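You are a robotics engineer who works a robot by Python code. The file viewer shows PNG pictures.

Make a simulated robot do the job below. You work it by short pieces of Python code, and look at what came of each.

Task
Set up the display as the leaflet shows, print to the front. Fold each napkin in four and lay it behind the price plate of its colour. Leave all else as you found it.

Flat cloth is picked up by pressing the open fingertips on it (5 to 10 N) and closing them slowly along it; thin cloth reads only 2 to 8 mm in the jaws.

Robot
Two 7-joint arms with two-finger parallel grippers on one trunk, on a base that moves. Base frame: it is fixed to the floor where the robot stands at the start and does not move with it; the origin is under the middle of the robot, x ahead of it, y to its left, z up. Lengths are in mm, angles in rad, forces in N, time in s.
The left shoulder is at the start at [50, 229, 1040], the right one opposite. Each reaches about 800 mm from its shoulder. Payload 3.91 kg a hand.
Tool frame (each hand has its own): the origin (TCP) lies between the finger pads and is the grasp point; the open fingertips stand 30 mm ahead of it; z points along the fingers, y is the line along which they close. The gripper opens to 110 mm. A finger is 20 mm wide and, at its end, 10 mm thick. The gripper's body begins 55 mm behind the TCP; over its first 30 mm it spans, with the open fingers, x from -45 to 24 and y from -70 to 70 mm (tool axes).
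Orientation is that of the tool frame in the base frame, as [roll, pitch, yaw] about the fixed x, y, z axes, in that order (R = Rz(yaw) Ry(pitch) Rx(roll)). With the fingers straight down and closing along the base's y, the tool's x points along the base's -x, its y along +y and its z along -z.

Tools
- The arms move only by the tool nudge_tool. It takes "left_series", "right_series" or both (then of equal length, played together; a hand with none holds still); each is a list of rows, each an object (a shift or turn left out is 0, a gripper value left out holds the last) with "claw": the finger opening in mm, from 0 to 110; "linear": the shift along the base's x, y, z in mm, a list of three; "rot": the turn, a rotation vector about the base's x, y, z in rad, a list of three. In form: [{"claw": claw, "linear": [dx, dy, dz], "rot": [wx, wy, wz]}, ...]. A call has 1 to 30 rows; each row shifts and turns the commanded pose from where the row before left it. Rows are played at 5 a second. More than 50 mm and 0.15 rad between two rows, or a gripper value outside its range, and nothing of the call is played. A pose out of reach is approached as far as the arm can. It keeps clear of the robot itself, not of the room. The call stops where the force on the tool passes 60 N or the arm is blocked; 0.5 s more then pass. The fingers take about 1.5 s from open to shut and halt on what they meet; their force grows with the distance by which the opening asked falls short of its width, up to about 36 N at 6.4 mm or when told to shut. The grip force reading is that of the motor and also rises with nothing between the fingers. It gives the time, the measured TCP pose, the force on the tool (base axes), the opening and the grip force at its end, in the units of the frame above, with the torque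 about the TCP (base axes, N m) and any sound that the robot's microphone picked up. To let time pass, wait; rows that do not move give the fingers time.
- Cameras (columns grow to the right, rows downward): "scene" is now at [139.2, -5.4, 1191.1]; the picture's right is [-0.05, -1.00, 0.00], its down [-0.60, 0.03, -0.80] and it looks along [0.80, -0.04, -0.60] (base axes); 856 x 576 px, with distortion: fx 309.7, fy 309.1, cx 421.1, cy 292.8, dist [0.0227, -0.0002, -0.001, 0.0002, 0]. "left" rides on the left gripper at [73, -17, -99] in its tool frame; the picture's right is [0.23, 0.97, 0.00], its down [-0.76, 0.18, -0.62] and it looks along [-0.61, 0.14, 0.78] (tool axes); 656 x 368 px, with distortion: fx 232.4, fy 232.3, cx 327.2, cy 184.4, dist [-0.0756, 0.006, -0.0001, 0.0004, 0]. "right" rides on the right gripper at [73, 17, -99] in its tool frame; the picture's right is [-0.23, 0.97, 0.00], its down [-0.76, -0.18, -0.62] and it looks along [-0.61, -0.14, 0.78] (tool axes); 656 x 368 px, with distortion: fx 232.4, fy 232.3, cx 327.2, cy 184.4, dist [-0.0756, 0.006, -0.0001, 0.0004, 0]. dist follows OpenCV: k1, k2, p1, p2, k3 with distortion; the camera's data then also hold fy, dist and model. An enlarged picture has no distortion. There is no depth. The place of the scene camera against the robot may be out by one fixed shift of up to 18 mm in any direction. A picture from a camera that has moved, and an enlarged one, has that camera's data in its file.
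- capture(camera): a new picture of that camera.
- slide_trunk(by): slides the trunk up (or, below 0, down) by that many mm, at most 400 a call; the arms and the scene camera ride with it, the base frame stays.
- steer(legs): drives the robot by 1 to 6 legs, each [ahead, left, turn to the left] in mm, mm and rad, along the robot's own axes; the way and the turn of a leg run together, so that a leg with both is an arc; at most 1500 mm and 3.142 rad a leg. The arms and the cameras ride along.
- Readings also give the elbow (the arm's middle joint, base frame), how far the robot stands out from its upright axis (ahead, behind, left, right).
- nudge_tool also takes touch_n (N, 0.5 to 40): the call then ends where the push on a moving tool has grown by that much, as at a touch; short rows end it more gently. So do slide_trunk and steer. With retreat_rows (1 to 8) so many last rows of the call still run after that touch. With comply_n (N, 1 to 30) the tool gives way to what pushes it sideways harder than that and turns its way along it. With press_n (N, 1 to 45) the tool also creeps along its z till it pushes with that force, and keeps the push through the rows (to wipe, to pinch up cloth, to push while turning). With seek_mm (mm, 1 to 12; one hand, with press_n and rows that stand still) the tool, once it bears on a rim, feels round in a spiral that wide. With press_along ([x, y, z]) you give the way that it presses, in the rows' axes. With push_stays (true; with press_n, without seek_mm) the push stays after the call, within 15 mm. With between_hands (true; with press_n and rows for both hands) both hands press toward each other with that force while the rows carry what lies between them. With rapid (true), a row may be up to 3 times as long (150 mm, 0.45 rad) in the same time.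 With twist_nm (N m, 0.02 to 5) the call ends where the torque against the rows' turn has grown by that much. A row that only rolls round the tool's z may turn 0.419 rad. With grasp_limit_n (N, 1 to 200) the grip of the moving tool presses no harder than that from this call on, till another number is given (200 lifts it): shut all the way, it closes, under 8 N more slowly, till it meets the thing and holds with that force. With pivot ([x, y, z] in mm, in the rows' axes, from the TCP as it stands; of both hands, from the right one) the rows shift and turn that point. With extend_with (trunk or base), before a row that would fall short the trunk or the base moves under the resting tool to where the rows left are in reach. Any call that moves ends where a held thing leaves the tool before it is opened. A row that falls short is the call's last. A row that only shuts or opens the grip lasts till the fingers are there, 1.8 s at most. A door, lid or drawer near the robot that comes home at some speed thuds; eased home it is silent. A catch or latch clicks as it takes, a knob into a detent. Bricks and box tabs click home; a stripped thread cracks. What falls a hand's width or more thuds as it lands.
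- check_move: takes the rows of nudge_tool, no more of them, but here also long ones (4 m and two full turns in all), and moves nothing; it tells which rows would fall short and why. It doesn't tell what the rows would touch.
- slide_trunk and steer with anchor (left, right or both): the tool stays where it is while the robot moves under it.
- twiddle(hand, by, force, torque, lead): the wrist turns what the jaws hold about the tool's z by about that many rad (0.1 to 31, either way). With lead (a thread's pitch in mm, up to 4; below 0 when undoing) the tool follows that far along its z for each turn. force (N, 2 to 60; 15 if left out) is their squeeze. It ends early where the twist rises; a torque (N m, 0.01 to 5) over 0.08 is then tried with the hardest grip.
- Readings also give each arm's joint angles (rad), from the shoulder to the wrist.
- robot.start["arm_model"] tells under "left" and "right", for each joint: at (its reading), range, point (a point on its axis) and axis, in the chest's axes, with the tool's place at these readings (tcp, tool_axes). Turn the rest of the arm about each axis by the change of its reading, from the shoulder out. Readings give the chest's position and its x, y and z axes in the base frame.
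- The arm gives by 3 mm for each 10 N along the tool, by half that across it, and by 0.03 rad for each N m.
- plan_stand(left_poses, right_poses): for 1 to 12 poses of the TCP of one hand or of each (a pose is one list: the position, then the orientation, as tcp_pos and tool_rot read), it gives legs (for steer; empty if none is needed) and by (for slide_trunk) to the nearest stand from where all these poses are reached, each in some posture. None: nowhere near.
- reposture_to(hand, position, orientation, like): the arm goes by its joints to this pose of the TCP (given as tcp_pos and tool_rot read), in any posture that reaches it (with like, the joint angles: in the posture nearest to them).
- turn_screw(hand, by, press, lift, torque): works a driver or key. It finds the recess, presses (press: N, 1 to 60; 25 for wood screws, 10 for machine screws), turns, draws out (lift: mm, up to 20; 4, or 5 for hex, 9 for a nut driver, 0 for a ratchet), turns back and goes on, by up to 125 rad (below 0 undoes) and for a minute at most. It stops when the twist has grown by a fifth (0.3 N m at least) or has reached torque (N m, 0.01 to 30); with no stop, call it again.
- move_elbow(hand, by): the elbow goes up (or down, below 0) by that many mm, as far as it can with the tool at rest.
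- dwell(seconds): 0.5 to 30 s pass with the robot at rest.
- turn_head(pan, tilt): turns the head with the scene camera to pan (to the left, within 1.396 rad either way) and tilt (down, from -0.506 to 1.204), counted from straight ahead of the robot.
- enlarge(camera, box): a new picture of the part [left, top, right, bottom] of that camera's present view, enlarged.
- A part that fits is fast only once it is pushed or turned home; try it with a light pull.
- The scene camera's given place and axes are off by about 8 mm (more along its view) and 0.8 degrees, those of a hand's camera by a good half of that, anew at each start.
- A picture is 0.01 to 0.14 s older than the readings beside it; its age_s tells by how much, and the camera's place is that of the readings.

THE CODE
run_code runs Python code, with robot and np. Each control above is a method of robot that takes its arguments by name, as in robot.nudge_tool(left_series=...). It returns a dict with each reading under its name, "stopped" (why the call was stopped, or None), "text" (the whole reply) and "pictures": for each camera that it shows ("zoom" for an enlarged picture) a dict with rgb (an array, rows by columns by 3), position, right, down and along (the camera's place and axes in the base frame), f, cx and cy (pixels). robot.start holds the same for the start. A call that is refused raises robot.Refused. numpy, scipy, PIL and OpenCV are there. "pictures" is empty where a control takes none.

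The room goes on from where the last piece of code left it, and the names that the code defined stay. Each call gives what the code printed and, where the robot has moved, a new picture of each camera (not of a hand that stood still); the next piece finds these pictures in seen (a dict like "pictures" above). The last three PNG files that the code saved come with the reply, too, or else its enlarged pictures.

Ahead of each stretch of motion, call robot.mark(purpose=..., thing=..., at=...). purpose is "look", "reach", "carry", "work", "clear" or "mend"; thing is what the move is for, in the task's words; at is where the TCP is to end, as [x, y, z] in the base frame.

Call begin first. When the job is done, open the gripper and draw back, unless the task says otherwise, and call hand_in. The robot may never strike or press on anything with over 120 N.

Request:
begin()

```text
The code runs in /workdir/runs/start0.
time_s: 0.0
left_tcp_pos: [399.0, 249.1, 996.8]
left_tool_rot: [3.135, 0.007, 3.14]
left_wrist_force: [0.0, 0.0, 0.0]
left_ft_torque: [0.0, 0.0, 0.0]
left_width: 110.0
left_gripper_force: 0.0
left_joint angles: [2.138, 0.988, -1.778, 1.941, -1.196, 1.714, -2.197]
left_elbow: [209.9, 477.1, 1136.9]
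right_tcp_pos: [403.8, -108.7, 1038.3]
right_tool_rot: [-3.14, -0.01, -3.14]
right_wrist_force: [0.0, 0.0, 0.0]
right_ft_torque: [0.0, 0.0, 0.0]
right_width: 110.0
right_gripper_force: 0.1
right_joint angles: [2.112, 0.567, -1.641, 1.758, -1.072, 1.709, -1.934]
right_elbow: [284.1, -378.9, 1179.0]
trunk travel left (down, up): [-260.0, 243.0]
robot x, y, heading: [2.3, 1.3, 0.003]
stands out: [450.0, 300.0, 540.0, 440.0]
chest position: [0.0, 0.1, 1040.3]
chest axes: [[1.0, 0.0, 0.0], [0.0, 1.0, 0.0], [0.0, 0.0, 1.0]]
head pan, tilt: [-0.051, 0.639]
at 0 s; pictures: scene, right, left
```

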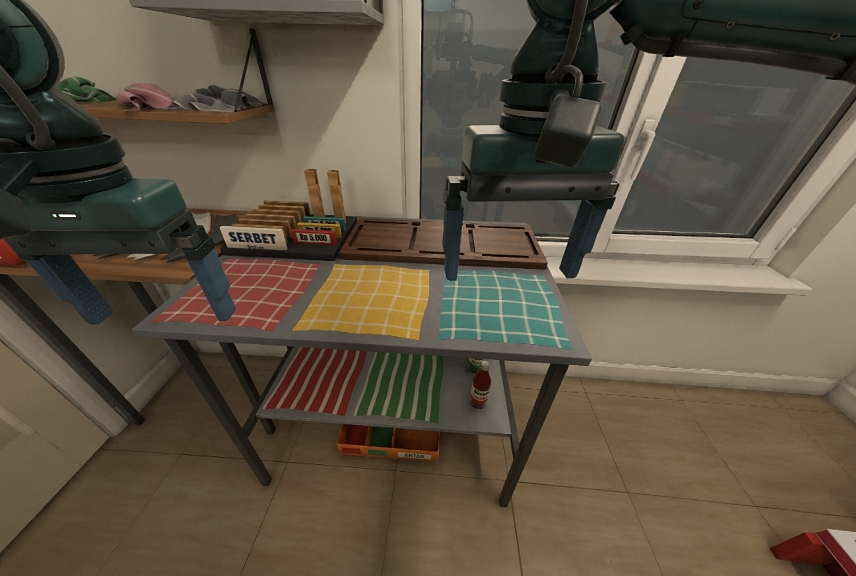

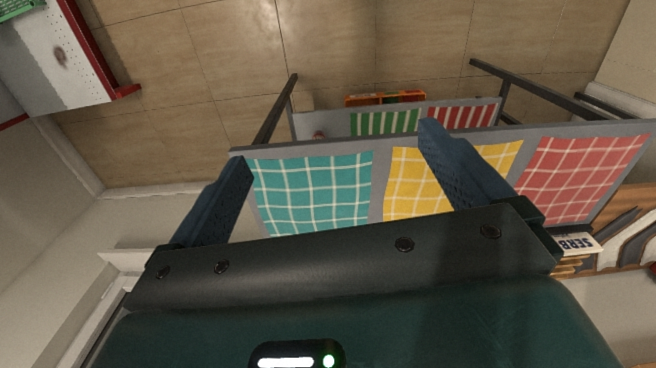

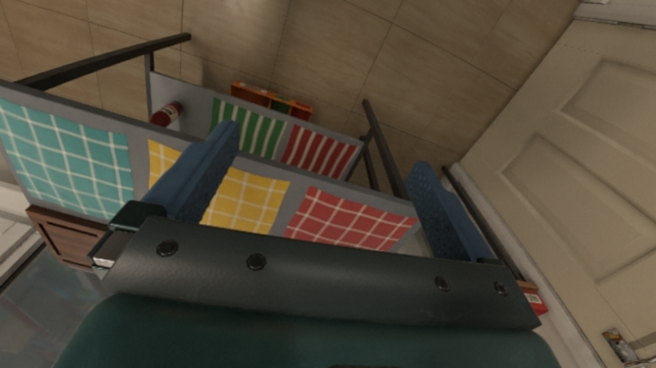

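```python
print(robot.start.keys())
for k,v in robot.start['pictures'].items(): print(k,{a:b for a,b in v.items() if a!='rgb'})
r=robot.enlarge(camera='scene',box=[200,150,380,280])
r=robot.enlarge(camera='scene',box=[330,190,570,290])
r=robot.enlarge(camera='scene',box=[120,180,620,520])
print(r['text'])
print({a:b for a,b in r['pictures']['zoom'].items() if a!='rgb'})
```

```text
dict_keys(['stopped', 'text', 'time_s', 'left_tcp_pos', 'left_tool_rot', 'left_wrist_force', 'left_ft_torque', 'left_width', 'left_gripper_force', 'left_joint angles', 'left_elbow', 'right_tcp_pos', 'right_tool_rot', 'right_wrist_force', 'right_ft_torque', 'right_width', 'right_gripper_force', 'right_joint angles', 'right_elbow', 'trunk travel left (down, up)', 'robot x, y, heading', 'stands out', 'chest position', 'chest axes', 'head pan, tilt', 'pictures', 'arm_model'])
scene {'position': array([ 139.2,   -5.4, 1191.1]), 'right': array([-0.0499, -0.9988,  0.    ]), 'down': array([-0.5955,  0.0297, -0.8028]), 'along': array([ 0.8018, -0.0401, -0.5963]), 'f': 309.7, 'cx': 421.1, 'cy': 292.8, 'fy': 309.1, 'dist': array([ 0.0227, -0.0002, -0.001 ,  0.0002,  0.    ]), 'model': 'radial', 'age_s': 0.05}
right {'position': array([ 331.9,  -91.3, 1138.3]), 'right': array([ 0.2267,  0.9739, -0.0051]), 'down': array([ 0.767 , -0.1754,  0.6171]), 'along': array([ 0.6002, -0.1438, -0.7868]), 'f': 232.4, 'cx': 327.2, 'cy': 184.4, 'fy': 232.3, 'dist': array([-0.0756,  0.006 , -0.0001,  0.0004,  0.    ]), 'model': 'radial', 'age_s': 0.036}
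left {'position': array([ 324.8,  230.8, 1095.6]), 'right': array([-0.2242,  0.9745,  0.0047]), 'down': array([0.7575, 0.1713, 0.6299]), 'along': array([ 0.6131,  0.1448, -0.7766]), 'f': 232.4, 'cx': 327.2, 'cy': 184.4, 'fy': 232.3, 'dist': array([-0.0756,  0.006 , -0.0001,  0.0004,  0.    ]), 'model': 'radial', 'age_s': 0.03}
1.70 times; it has an f, cx and cy of its own
{'position': array([ 139.2,   -5.4, 1191.1]), 'right': array([-0.0499, -0.9988,  0.    ]), 'down': array([-0.5955,  0.0297, -0.8028]), 'along': array([ 0.8018, -0.0401, -0.5963]), 'f': 527.0, 'cx': 511.4, 'cy': 191.4, 'age_s': 0.05}
at 0 s; pictures: 002_zoom.png, 003_zoom.png, 004_zoom.png
```

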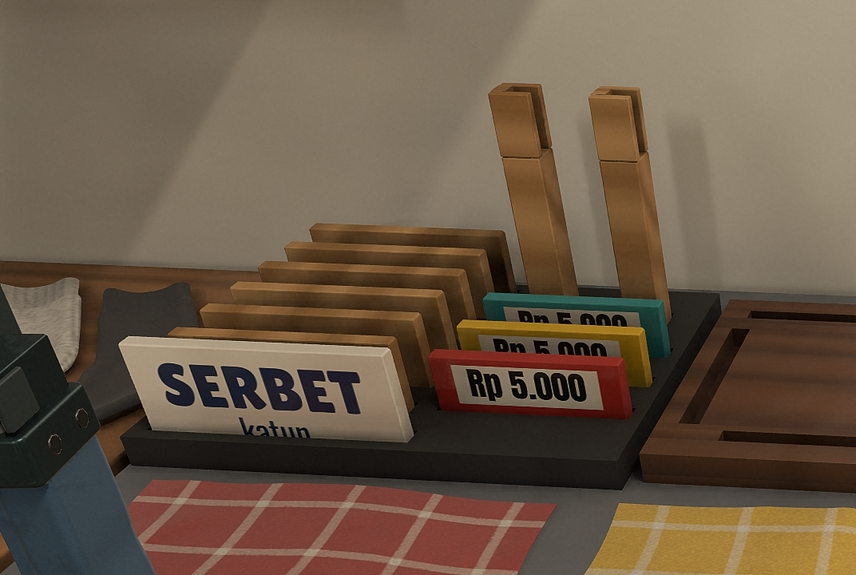

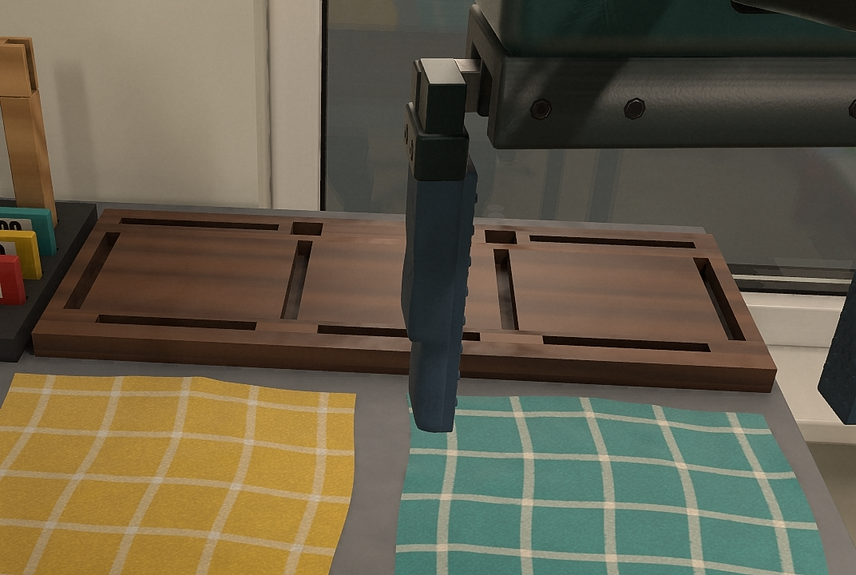

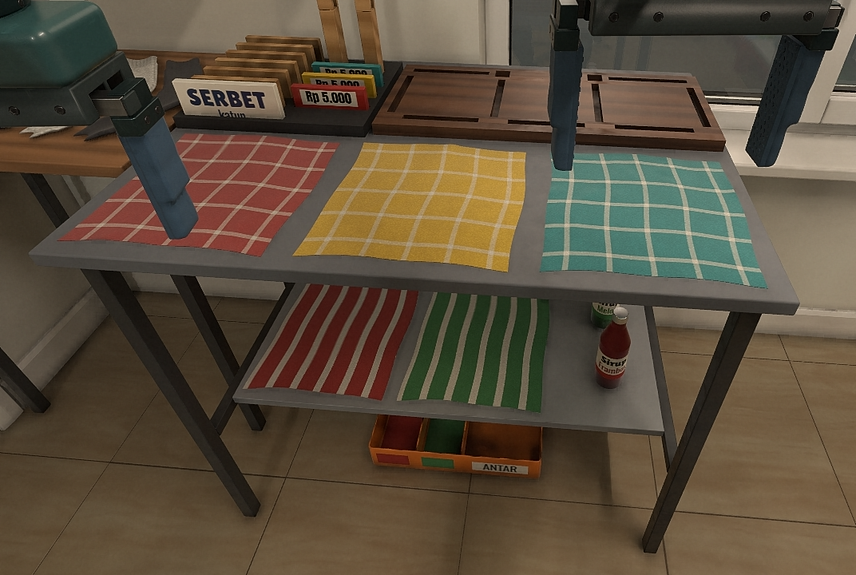

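```python
r=robot.enlarge(camera='right',box=[0,0,200,130])
r=robot.enlarge(camera='scene',box=[0,0,428,288])
r=robot.enlarge(camera='scene',box=[428,0,856,288])
print(robot.start['arm_model'])
```

```text
{'left': {'at': [2.1382, 0.98786, -1.77849, 1.94046, -1.19573, 1.71426, -2.19737], 'range': [[-1.15192, 2.96706], [-0.40143, 2.56563], [-2.56563, 2.56563], [0.03491, 2.51327], [-2.86234, 2.86234], [-2.00713, 2.00713], [-3.00197, 3.00197]], 'point': [[50.0, 164.6, 0.0], [50.0, 229.0, 0.0], [93.2, 306.6, 27.5], [209.9, 477.0, 97.0], [279.8, 411.5, 117.9], [397.7, 247.5, 146.6], [398.1, 247.9, 91.6]], 'axis': [[0.0, -1.0, 0.0], [-0.5375, 0.0, 0.8433], [-0.4642, -0.8348, -0.2959], [0.3807, 0.1135, -0.9177], [-0.5779, 0.8039, -0.1403], [0.8111, 0.5848, 0.0096], [-0.0063, -0.0078, 1.0]], 'slides': [False, False, False, False, False, False, False], 'tcp': [398.9, 249.0, -43.4], 'tool_axes': [[-1.0, 0.0019, -0.0062], [0.0018, 1.0, 0.0078], [0.0063, 0.0078, -1.0]]}, 'right': {'at': [2.11132, 0.56776, -1.64009, 1.75842, -1.07198, 1.70868, -1.93435], 'range': [[-1.15192, 2.96706], [-0.40143, 2.56563], [-2.56563, 2.56563], [0.03491, 2.51327], [-2.86234, 2.86234], [-2.00713, 2.00713], [-3.00197, 3.00197]], 'point': [[50.0, -164.6, 0.0], [50.0, -229.0, 0.0], [117.2, -279.0, 40.4], [284.0, -378.9, 138.8], [333.9, -297.4, 160.8], [405.7, -108.3, 187.8], [405.2, -108.4, 132.8]], 'axis': [[0.0, -1.0, 0.0], [0.5146, 0.0, -0.8574], [0.7229, -0.5378, 0.4339], [-0.4815, 0.0584, 0.8745], [0.3521, 0.9266, 0.132], [-0.9351, 0.3542, 0.0085], [-0.0098, -0.002, -0.9999]], 'slides': [False, False, False, False, False, False, False], 'tcp': [403.8, -108.7, -2.2], 'tool_axes': [[-1.0, -0.0016, 0.0099], [-0.0016, 1.0, -0.002], [-0.0098, -0.002, -0.9999]]}}
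at 0 s; pictures: 005_zoom.png, 006_zoom.png, 007_zoom.png
```

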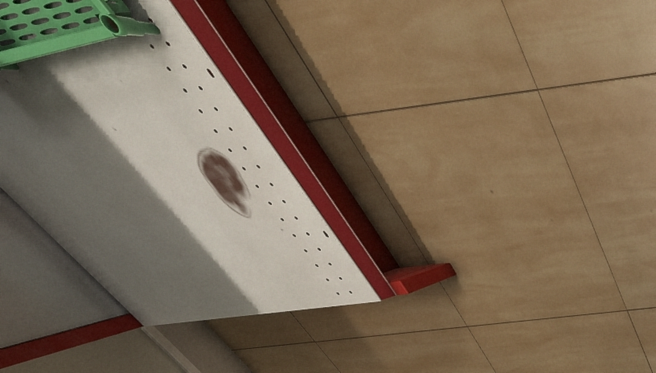

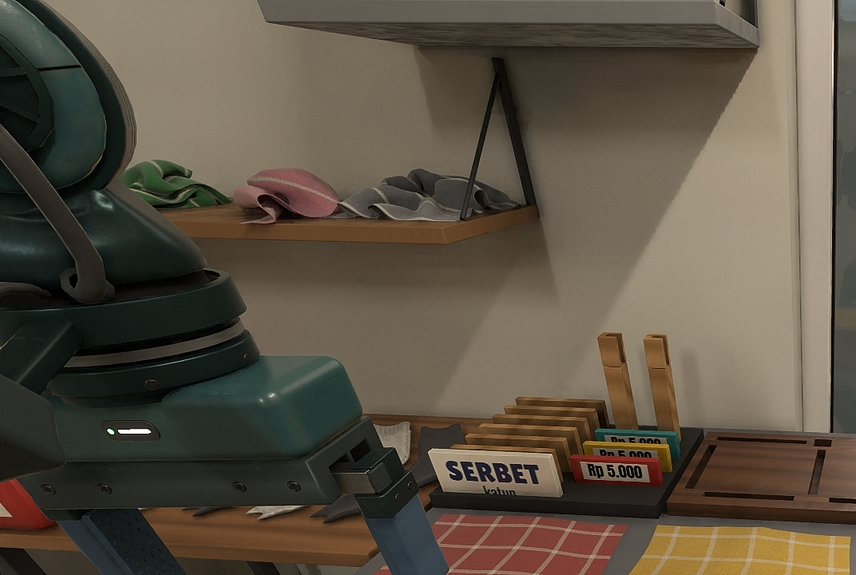

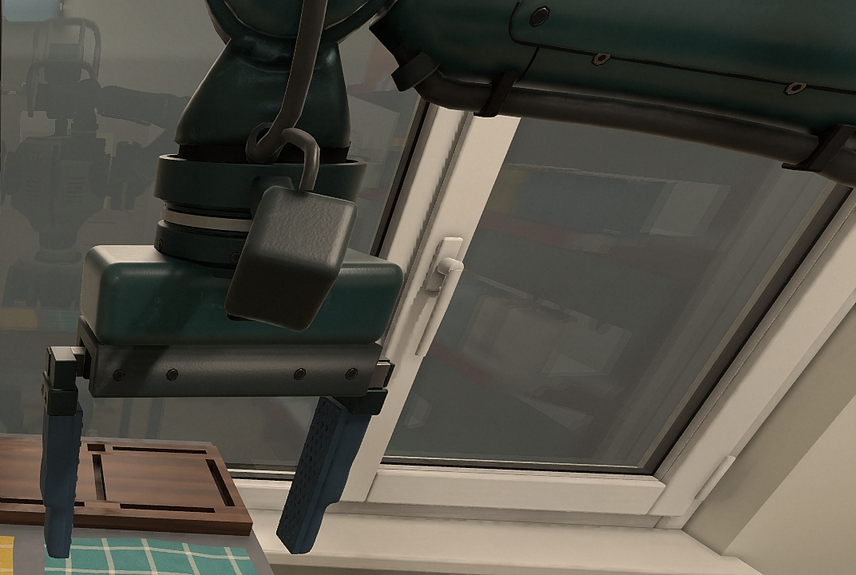

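```python
robot.mark(purpose='look',thing='leaflet',at=[399,249,997])
r=robot.turn_head(pan=0.35,tilt=0.15)
print(r['text'])
```

```text
time_s: 1.3
left_tcp_pos: [399.0, 249.1, 996.8]
left_tool_rot: [3.135, 0.007, 3.14]
left_wrist_force: [0.0, 0.1, 0.1]
left_ft_torque: [-0.01, 0.0, 0.0]
left_width: 110.0
left_gripper_force: 0.1
left_joint angles: [2.138, 0.988, -1.778, 1.941, -1.196, 1.714, -2.197]
left_elbow: [209.9, 477.1, 1136.9]
right_tcp_pos: [403.8, -108.7, 1038.3]
right_tool_rot: [-3.14, -0.01, -3.14]
right_wrist_force: [0.1, 0.1, 0.0]
right_ft_torque: [-0.02, 0.02, 0.0]
right_width: 110.0
right_gripper_force: 0.1
right_joint angles: [2.112, 0.567, -1.641, 1.758, -1.072, 1.709, -1.934]
right_elbow: [284.1, -378.9, 1179.0]
trunk travel left (down, up): [-260.0, 243.0]
robot x, y, heading: [2.3, 1.3, 0.003]
stands out: [450.0, 300.0, 540.0, 440.0]
chest position: [0.0, 0.1, 1040.3]
chest axes: [[1.0, 0.0, 0.0], [0.0, 1.0, 0.0], [0.0, 0.0, 1.0]]
head pan, tilt: [0.349, 0.15]
at 1 s; pictures: scene
```

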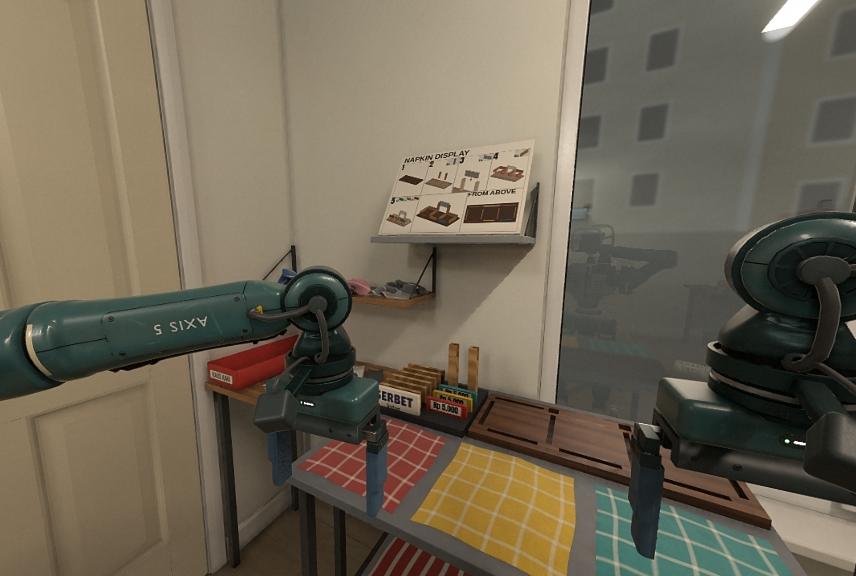

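```python
S1=seen['scene']
r=robot.enlarge(camera='scene',box=[370,130,545,245])
r=robot.enlarge(camera='scene',box=[385,145,475,200])
r=robot.enlarge(camera='scene',box=[450,140,540,200])
```

```text
at 1 s; pictures: 010_zoom.png, 011_zoom.png, 012_zoom.png
```

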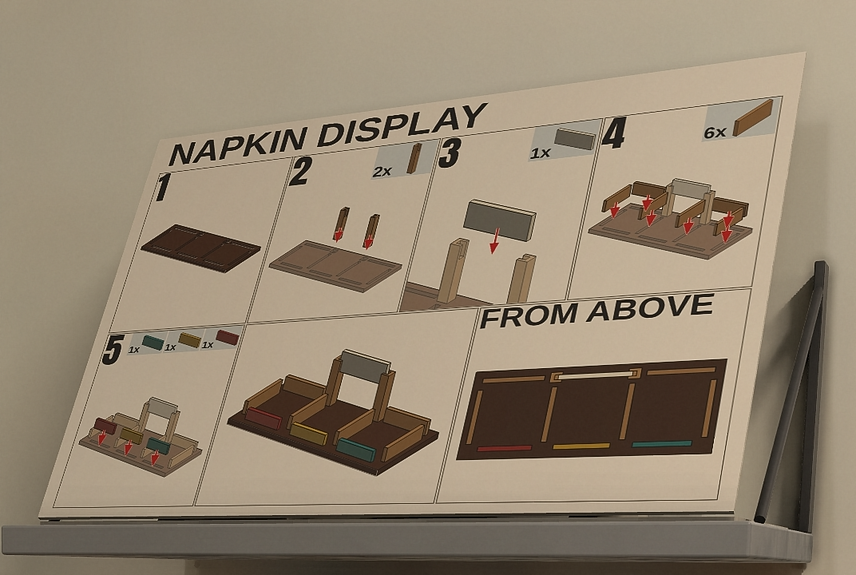

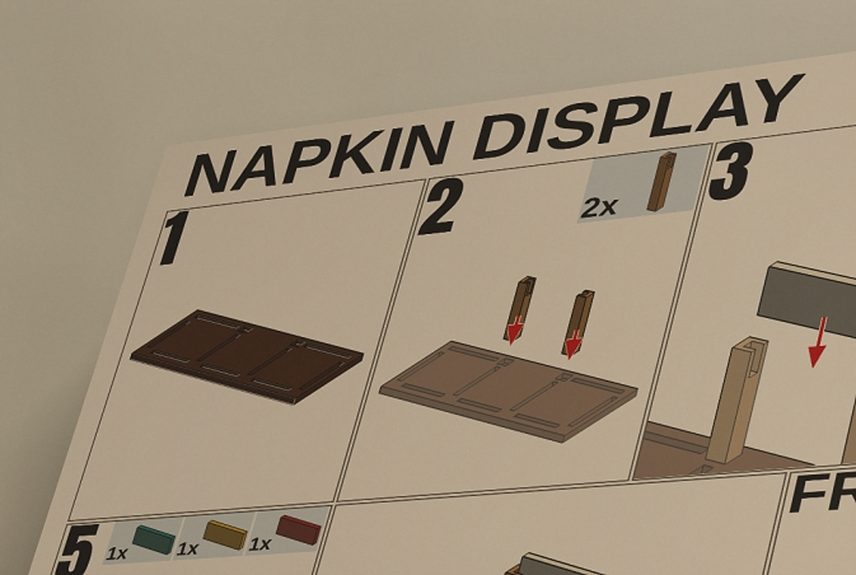

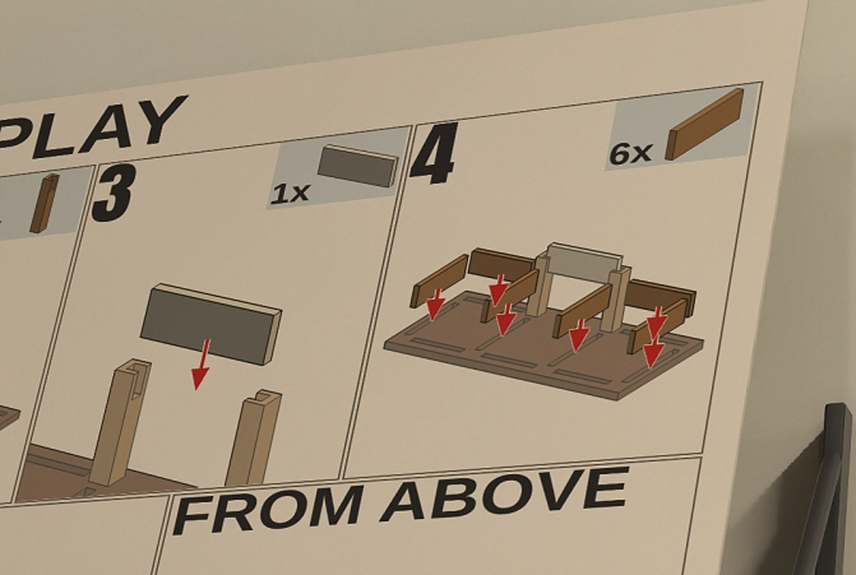

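```python
r=robot.enlarge(camera='scene',box=[378,185,468,240])
r=robot.enlarge(camera='scene',box=[450,183,530,238])
r=robot.enlarge(camera='scene',box=[370,335,500,440])
```

```text
at 1 s; pictures: 013_zoom.png, 014_zoom.png, 015_zoom.png
```

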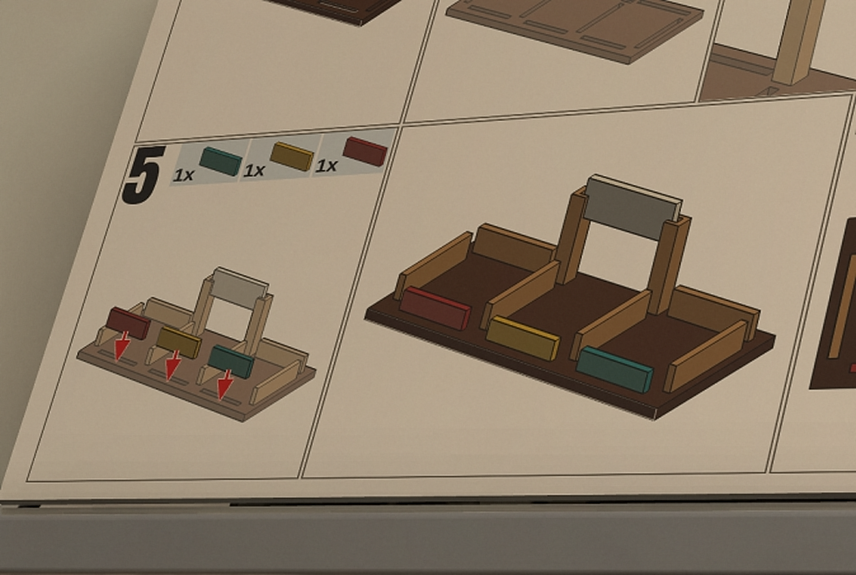

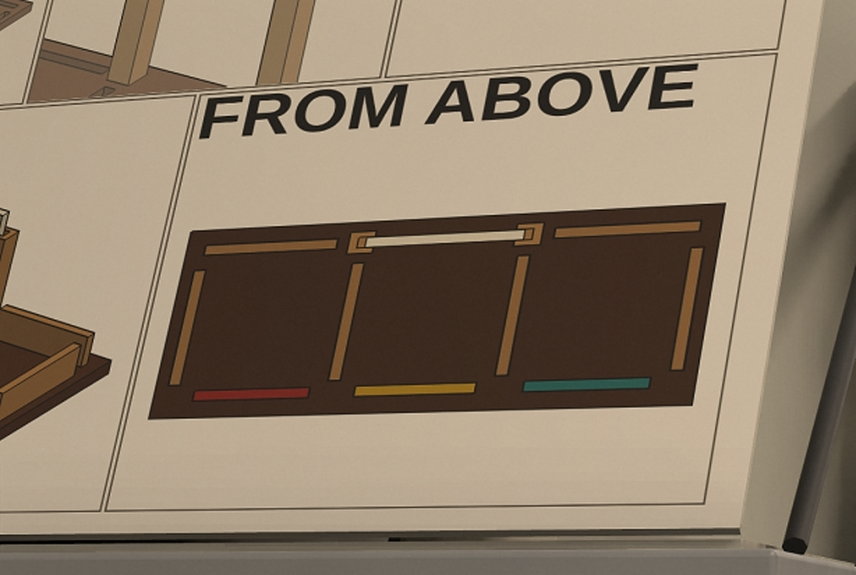

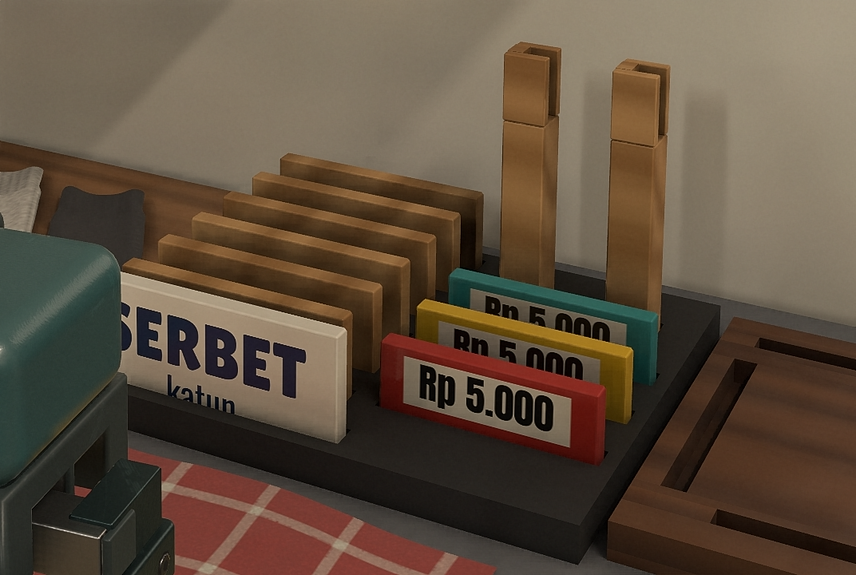

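```python
import cv2
from PIL import Image, ImageDraw
from scipy.spatial.transform import Rotation as Rot
np.set_printoptions(precision=1,suppress=True,linewidth=150)
def ray(c,u,v):
    f=c['f'];fy=c.get('fy',f)
    if 'dist' in c and c['dist'] is not None:
        K=np.array([[f,0,c['cx']],[0,fy,c['cy']],[0,0,1.]])
        p=cv2.undistortPointsIter(np.array([[[u,v]]],float),K,np.array(c['dist'],float),None,None,(3,50,1e-9))[0,0]
    else: p=[(u-c['cx'])/f,(v-c['cy'])/fy]
    d=p[0]*np.array(c['right'])+p[1]*np.array(c['down'])+np.array(c['along'])
    return np.array(c['position'],float),d/np.linalg.norm(d)
def proj(c,P):
    P=np.atleast_2d(np.array(P,float))-np.array(c['position'])
    X=np.stack([P@c['right'],P@c['down'],P@c['along']],1)
    f=c['f'];fy=c.get('fy',f)
    K=np.array([[f,0,c['cx']],[0,fy,c['cy']],[0,0,1.]])
    d=np.array(c['dist'],float) if c.get('dist') is not None else np.zeros(5)
    return cv2.projectPoints(X,np.zeros(3),np.zeros(3),K,d)[0][:,0]
def onz(c,u,v,z):
    o,d=ray(c,u,v);return o+d*(z-o[2])/d[2]
def tri(*obs):
    A=np.zeros((3,3));b=np.zeros(3);rs=[ray(*o) for o in obs]
    for o,d in rs:
        M=np.eye(3)-np.outer(d,d);A+=M;b+=M@o
    P=np.linalg.solve(A,b)
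    return P,[round(float(np.linalg.norm(np.cross(P-o,d))),1) for o,d in rs]
S0=robot.start['pictures']['scene'];R0=robot.start['pictures']['right'];L0=robot.start['pictures']['left']
def crop(c,box,s,name):
    im=Image.fromarray(c['rgb']).crop(box).resize(((box[2]-box[0])*s,(box[3]-box[1])*s),Image.BICUBIC)
    d=ImageDraw.Draw(im)
    st=20 if s>=4 else 50
    for x in range((box[0]//st+1)*st,box[2],st):
        d.line([((x-box[0]+.5)*s,0),((x-box[0]+.5)*s,8)],fill='yellow');d.text(((x-box[0])*s,10),str(x),fill='yellow')
    for y in range((box[1]//st+1)*st,box[3],st):
        d.line([(0,(y-box[1]+.5)*s),(8,(y-box[1]+.5)*s)],fill='yellow');d.text((10,(y-box[1])*s),str(y),fill='yellow')
    im.save(name)
print('teal front right',tri((S0,572,349),(R0,248,159)))
print('teal front left',tri((S0,439,338),(R0,374,151),(L0,127,133)))
print('yellow front right',tri((S0,419,340),(R0,393,147),(L0,148,140)))
print('yellow front left',tri((S0,293,330),(R0,523,141),(L0,290,182)))
print('red front right',tri((S0,274,330),(R0,543,137),(L0,310,187)))
print('red front left',tri((S0,153,321),(R0,650,134),(L0,416,219)))
print('table front right',tri((S0,591,360),(R0,230,152)))
```

```text
teal front right (array([ 519.4, -294.2,  770.7]), [4.7, 4.7])
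teal front left (array([560.9, -58.6, 761.9]), [5.2, 1.2, 5.4])
yellow front right (array([563. , -22. , 760.4]), [1.7, 1.0, 0.9])
yellow front left (array([600.9, 225. , 761.4]), [3.0, 1.5, 2.1])
red front right (array([600.7, 262.2, 763.4]), [2.7, 2.4, 0.9])
red front left (array([630.2, 494.7, 772.8]), [5.7, 2.7, 3.0])
table front right (array([ 505.4, -329.1,  754.7]), [3.2, 3.2])
at 1 s; pictures: none, as the robot has not moved
```

```python
Z1=robot.enlarge(camera='scene',box=[455,380,650,500])['pictures']['zoom']
zt=760
for n,(u,v) in dict(tFL=(133,331),tFR=(591,360),tBR=(527,224),redBL=(229,259),redBR=(319,264),yBL=(334,264),yBR=(430,270),tealBL=(446,270),tealBR=(546,275),baseFLb=(339,259),baseFRb=(547,268),rackFRb=(333,259),rackFLb=(223,254)).items():
    print(n,onz(S0,u,v,zt))
def topview(c,z,x0,x1,y0,y1,s,name=None,grid=50):
    xs=np.arange(x1,x0,-1/s);ys=np.arange(y1,y0,-1/s)
    X,Y=np.meshgrid(xs,ys,indexing='ij')
    P=np.stack([X.ravel(),Y.ravel(),np.full(X.size,z)],1)-np.array(c['position'])
    a=P@c['right'];b=P@c['down'];w=P@c['along'];a=a/w;b=b/w
    if c.get('dist') is not None:
        k1,k2,p1,p2,k3=c['dist'];r2=a*a+b*b;q=1+k1*r2+k2*r2*r2
        a,b=a*q+2*p1*a*b+p2*(r2+2*a*a),b*q+p1*(r2+2*b*b)+2*p2*a*b
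    u=(a*c['f']+c['cx']);v=(b*c.get('fy',c['f'])+c['cy']);u[w<=0]=-1
    im=cv2.remap(c['rgb'],u.reshape(X.shape).astype('f4'),v.reshape(X.shape).astype('f4'),cv2.INTER_CUBIC)
    im=Image.fromarray(im);d=ImageDraw.Draw(im,'RGBA')
    if grid:
        for x in np.arange(np.ceil(x0/grid)*grid,x1,grid):
            d.line([(0,(x1-x)*s),(im.width,(x1-x)*s)],fill=(0,255,255,70));d.text((2,(x1-x)*s),str(int(x)),fill='white')
        for y in np.arange(np.ceil(y0/grid)*grid,y1,grid):
            d.line([((y1-y)*s,0),((y1-y)*s,im.height)],fill=(0,255,255,70));d.text(((y1-y)*s+2,2),str(int(y)),fill='white')
    if name: im.save(name)
    return im
topview(S0,760,450,1200,-400,650,1,'top.png')
```

```text
tFL [620.1 538.4 760. ]
tFR [ 500.9 -328.8  760. ]
tBR [1083.5 -403.7  760. ]
redBL [897.9 477.6 760. ]
redBR [860.9 230.5 760. ]
yBL [859.  190.8 760. ]
yBR [816.8 -62.4 760. ]
tealBL [ 814.8 -103.8  760. ]
tealBR [ 778.2 -352.4  760. ]
baseFLb [884.8 181.8 760. ]
baseFRb [ 810.7 -367.2  760. ]
rackFRb [885.6 198.1 760. ]
rackFLb [926.5 505.9 760. ]
at 1 s; pictures: top.png
```

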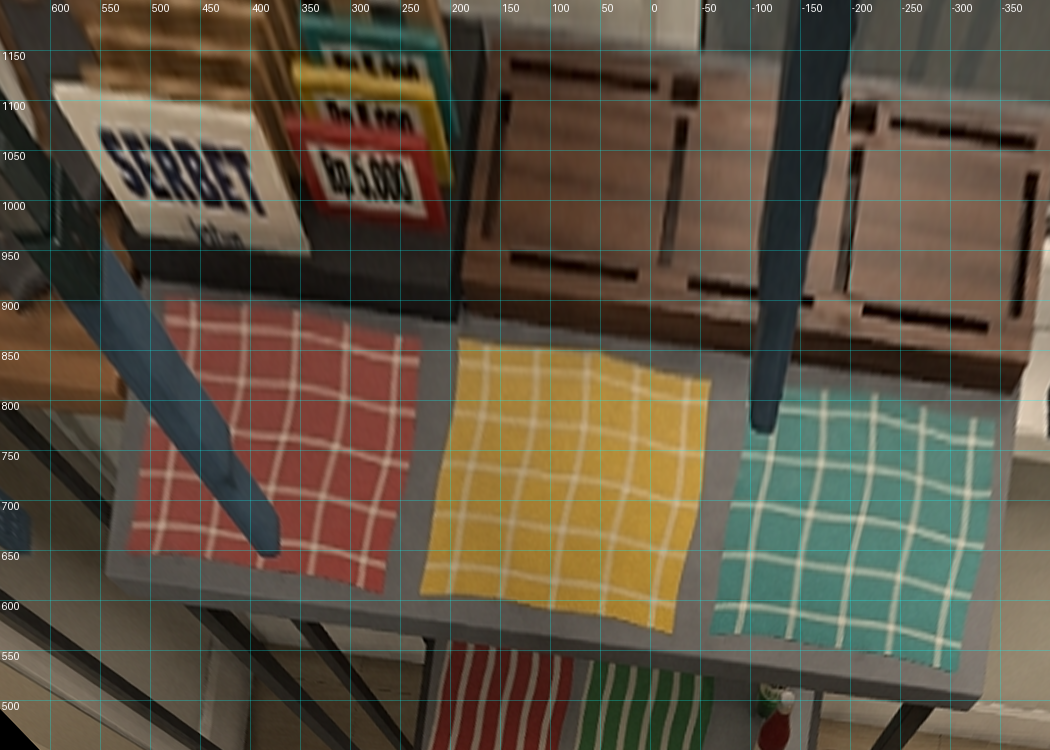

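```python
print('shelf FR',tri((S0,513,433),(R0,292,113),(L0,149,69)))
print('shelf FL',tri((S0,257,414),(R0,502,97),(L0,363,139)))
print('leg FR foot',tri((S0,504,505),(R0,295,75),(L0,189,37)), onz(S0,504,505,0))
print('leg FL foot',tri((S0,266,484),(R0,472,61),(L0,365,101)), onz(S0,266,484,0))
print('box',onz(S0,338,451,0),onz(S0,438,461,0))
h=-0.135
def down(yaw,tilt=0):
    R=Rot.from_euler('z',yaw)*Rot.from_euler('y',-tilt)*Rot.from_matrix(np.diag([-1,1,-1.]))
    return R
def rpy(R): return list(R.as_euler('xyz'))
for tilt in [0,0.3,0.6]:
  for hand,p in [('left',[1080,-30,880]),('right',[1040,-300,830]),('left',[1120,280,880])]:
    kw={hand+'_poses':[p+rpy(down(h,tilt))]}
    try:
        r=robot.plan_stand(**kw);print(tilt,hand,p,r['text'])
    except Exception as e: print(e)
```

```text
shelf FR (array([ 603.6, -291.6,  323. ]), [5.9, 2.2, 6.3])
shelf FL (array([693.7, 452.9, 339.7]), [6.2, 5.8, 7.1])
leg FR foot (array([ 541.8, -300.3,    3.9]), [3.5, 2.2, 3.7]) [ 539.5 -301.9    0. ]
leg FL foot (array([643.8, 496.3,  19.2]), [9.5, 3.3, 6.4]) [645.7 511.9   0. ]
box [746.2 280.7   0. ] [689.9 -95.7   0. ]
0 left [1080, -30, 880] legs: [[300.0, -75.0, 0.0], [0.0, 0.0, -1.047]]
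by: 0.0
0 right [1040, -300, 830] legs: [[300.0, -75.0, 0.0], [0.0, 0.0, 1.047]]
by: 0.0
0 left [1120, 280, 880] legs: [[375.0, 300.0, 0.0], [0.0, 0.0, -1.571]]
by: 0.0
0.3 left [1080, -30, 880] legs: [[300.0, -75.0, 0.0], [0.0, 0.0, -1.047]]
by: 0.0
0.3 right [1040, -300, 830] legs: [[300.0, -75.0, 0.0], [0.0, 0.0, 1.047]]
by: 0.0
0.3 left [1120, 280, 880] legs: [[375.0, 300.0, 0.0], [0.0, 0.0, -1.571]]
by: 0.0
0.6 left [1080, -30, 880] legs: [[300.0, 0.0, 0.0], [0.0, 0.0, -1.047]]
by: 0.0
0.6 right [1040, -300, 830] legs: [[300.0, -75.0, 0.0], [0.0, 0.0, 0.524]]
by: 0.0
0.6 left [1120, 280, 880] legs: [[300.0, 225.0, 0.0], [0.0, 0.0, -1.047]]
by: 0.0
at 1 s; pictures: scene
```

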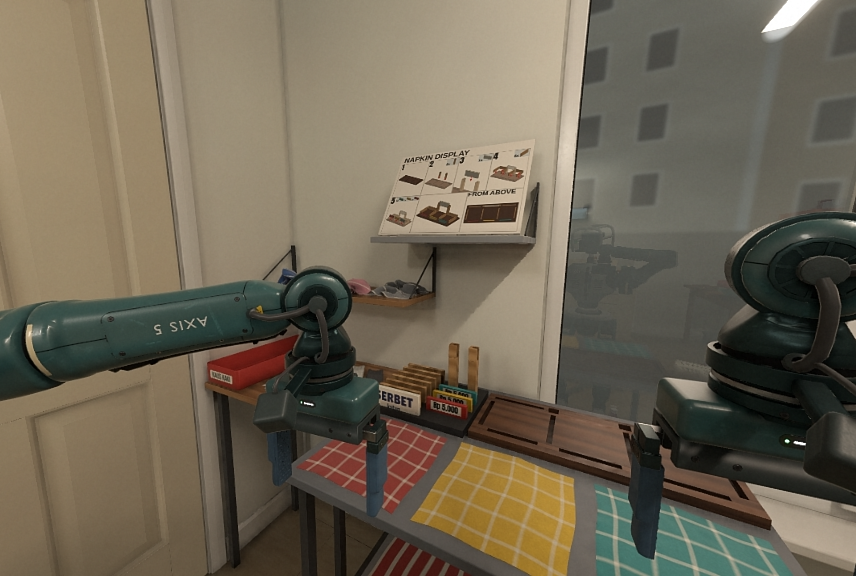

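```python
robot.mark(purpose='look',thing='floor before the table',at=[399,249,997])
r=robot.turn_head(pan=0.0,tilt=1.0)
S2=r['pictures']['scene'] if r['pictures'] else None
print(S2 and {a:b for a,b in S2.items() if a!='rgb'})
```

```text
None
at 3 s; pictures: scene
```

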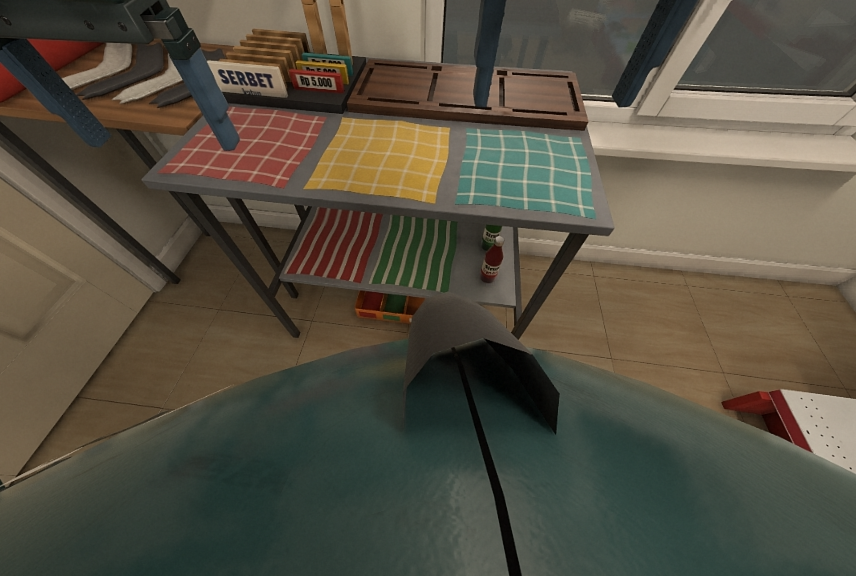

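```python
S2=seen['scene']
for x in [850,900,950,1000,1050]:
    r=robot.plan_stand(left_poses=[[x,330,850]+rpy(down(0))],right_poses=[[x,-130,850]+rpy(down(0))]);print(x,r['text'].replace('\n',' '))
for x in [1000,1050,1100,1150,1200,1250]:
    r=robot.plan_stand(left_poses=[[x,150,850]+rpy(down(0))]);print(x,r['text'].replace('\n',' '))
print(r.keys())
for dx in [200,230,260,290]:
    r=robot.check_move(left_series=[dict(linear=[dx,-20,-150])]);print(dx,r['text'])
```

```text
850 legs: [[375.0, 300.0, 0.0]] by: 0.0
900 legs: [[375.0, 300.0, 0.0]] by: 0.0
950 legs: [[375.0, 300.0, 0.0]] by: 0.0
1000 legs: None by: None
1050 legs: None by: None
1000 legs: [[300.0, 0.0, 0.0], [0.0, 0.0, -1.047]] by: 0.0
1050 legs: [[300.0, 75.0, 0.0], [0.0, 0.0, -1.047]] by: 0.0
1100 legs: [[375.0, 300.0, 0.0], [0.0, 0.0, -1.571]] by: 0.0
1150 legs: [[375.0, 300.0, 0.0], [0.0, 0.0, -1.571]] by: 0.0
1200 legs: None by: None
1250 legs: None by: None
dict_keys(['stopped', 'text', 'legs', 'by', 'pictures'])
200 every row is in reach
230 every row is in reach
260 every row is in reach
290 left hand would fall short: row 1 (row 1: joint 7 at its end (1 is at the shoulder); short by 30.0 mm and 0.0 rad; no clear posture reaches the last pose from here; it does with the base 100.0 mm ahead and 0.0 to the left; it does with the tool turned by [0.0, -0.524, 0.0] rad about the base axes; with extend_with the robot looks for a place from which the rows are in reach)
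at 3 s; pictures: scene
```

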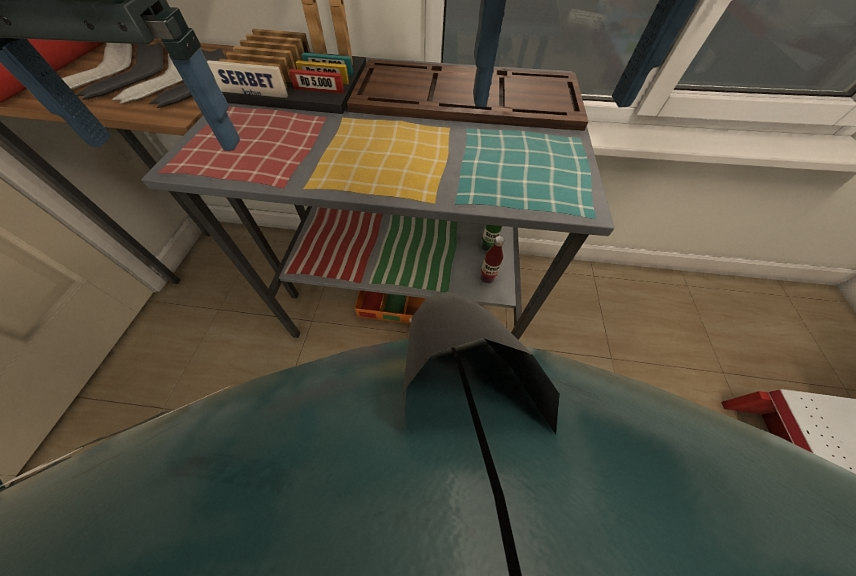

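```python
TH=-0.1366; O=np.array([500.9,-328.8,0]); RT=Rot.from_euler('z',TH).as_matrix()
def T(P): return (np.array(P,float)-O)@RT
def W(p): return np.array(p,float)@RT.T+O
def onu(c,px,py,u):
    o,d=ray(c,px,py);o=T(o);d=d@RT;return o+d*(u-o[0])/d[0]
def onv(c,px,py,v):
    o,d=ray(c,px,py);o=T(o);d=d@RT;return o+d*(v-o[1])/d[1]
print({a:b for a,b in S1.items() if a!='rgb'}, S2['position'])
print('wall floor',T(onz(S0,650,392,0)),T(onz(S0,820,405,0)),T(onz(S0,180,365,0)),T(onz(S0,110,437,0)))
crop(S1,(330,160,570,380),4,'a.png'); crop(S0,(100,0,420,160),3,'b.png')
```

```text
{'position': array([ 142.9,   41.4, 1248.6]), 'right': array([ 0.3, -0.9,  0. ]), 'down': array([-0.1, -0.1, -1. ]), 'along': array([ 0.9,  0.3, -0.2]), 'f': 309.7, 'cx': 421.1, 'cy': 292.8, 'fy': 309.1, 'dist': array([ 0., -0., -0.,  0.,  0.]), 'model': 'radial', 'age_s': 0.042} [ 114.4    0.1 1155.6]
wall floor [ 541.8 -671.     0. ] [  544.5 -1336.4     0. ] [ 505.8 1524.6    0. ] [ 146.9 1536.4    0. ]
at 3 s; pictures: a.png, b.png
```

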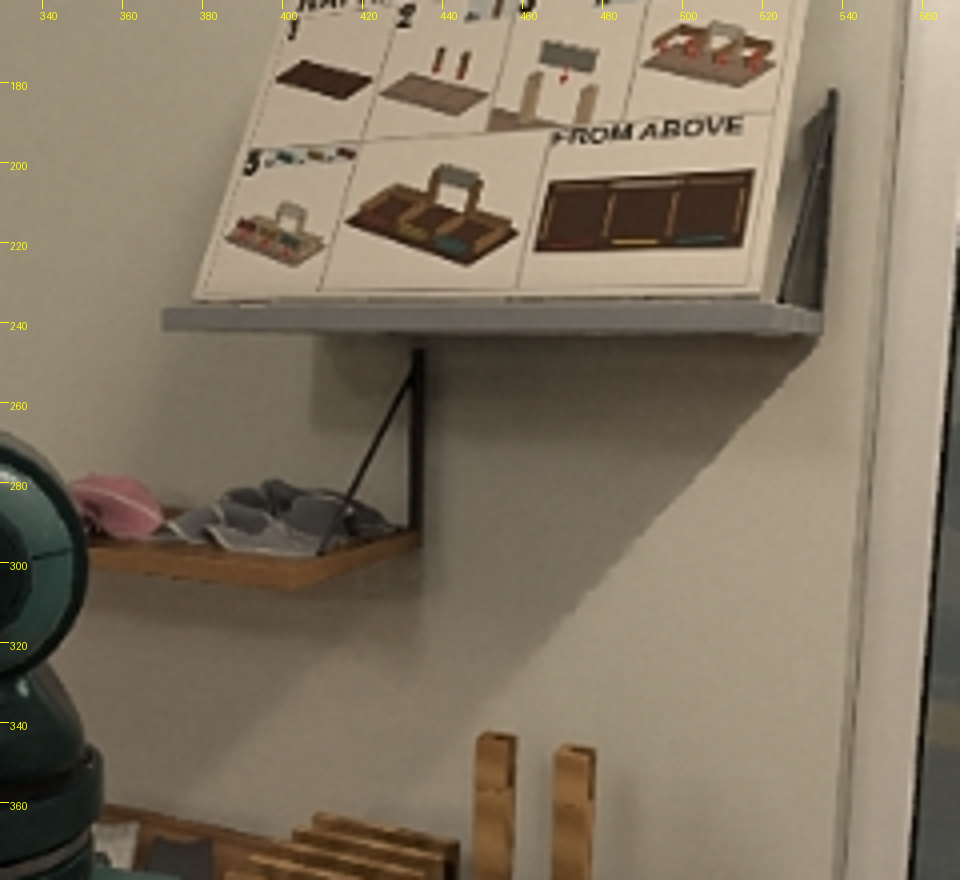

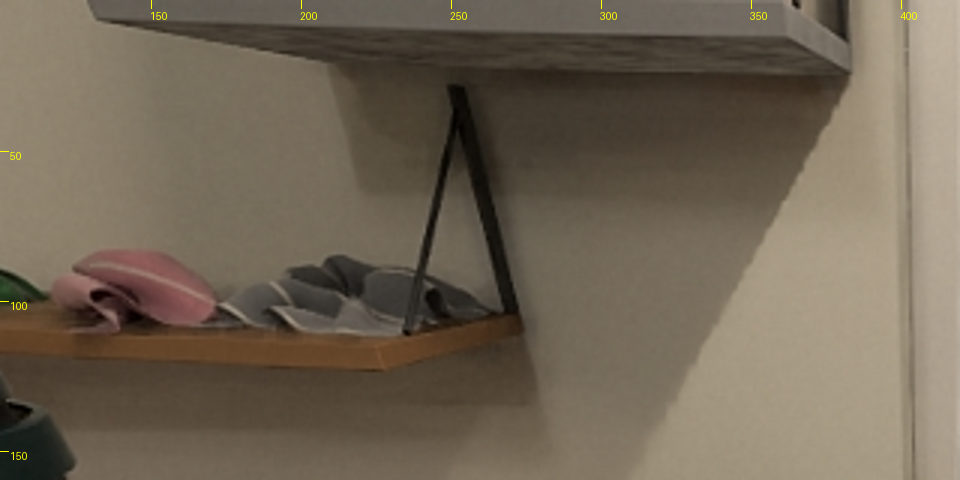

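```python
np.set_printoptions(precision=2,suppress=True,linewidth=150)
for uw in [570,600]:
    a=onu(S0,383,24,uw);print('grey shelf back right bottom',a,'front right',onv(S0,361.5,12,a[1]),'S1',onu(S1,535,243,uw),onv(S1,523,243,a[1]))
    a=onu(S0,273,111,uw);print('wood shelf back right bottom',a,'front right',onv(S0,227,123,a[1]),onz(S0,227,123,a[2]))
P,e=tri((S0,361.5,12),(S1,523,243));print(T(P),e)
P,e=tri((S0,227,123),(S1,404,306));print(T(P),e)
P,e=tri((S0,310,171),(S1,453,344));print('post1 top',T(P),e)
P,e=tri((S0,333,172),(S1,473,347));print('post2 top',T(P),e)
def topT(c,z,u0,u1,v0,v1,s,name=None,grid=50):
    c2=dict(c);c2['position']=T(c['position'])
    for k in ['right','down','along']: c2[k]=np.array(c[k])@RT
    return topview(c2,z,u0,u1,v0,v1,s,name,grid)
Z=robot.enlarge(camera='scene',box=[335,30,605,150])['pictures']['zoom']
topT(Z,782,280,600,-30,600,2,'top.png')
Z2=robot.enlarge(camera='scene',box=[205,0,375,115])['pictures']['zoom']
Image.fromarray(Z2['rgb']).save('z2.png')
```

```text
grey shelf back right bottom [ 570.    446.71 1257.59] front right [ 356.57  446.71 1259.26] S1 [ 570.    454.03 1256.27] [ 333.56  446.71 1254.59]
wood shelf back right bottom [ 570.    773.11 1075.73] front right [ 349.92  773.11 1076.35] [ 957.25  391.6  1075.73]
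grey shelf back right bottom [ 600.    452.13 1259.64] front right [ 379.99  452.13 1261.36] S1 [ 600.    458.21 1256.5 ] [ 364.64  452.13 1254.85]
wood shelf back right bottom [ 600.    788.6  1072.17] front right [ 373.13  788.6  1072.81] [ 982.48  403.84 1072.17]
[ 341.55  445.68 1256.3 ] [2.9, 2.9]
[ 345.68  770.05 1077.15] [0.2, 0.2]
post1 top [513.53 681.01 930.68] [3.3, 3.3]
post2 top [530.91 618.51 925.05] [3.2, 3.2]
at 3 s; pictures: top.png, z2.png
```

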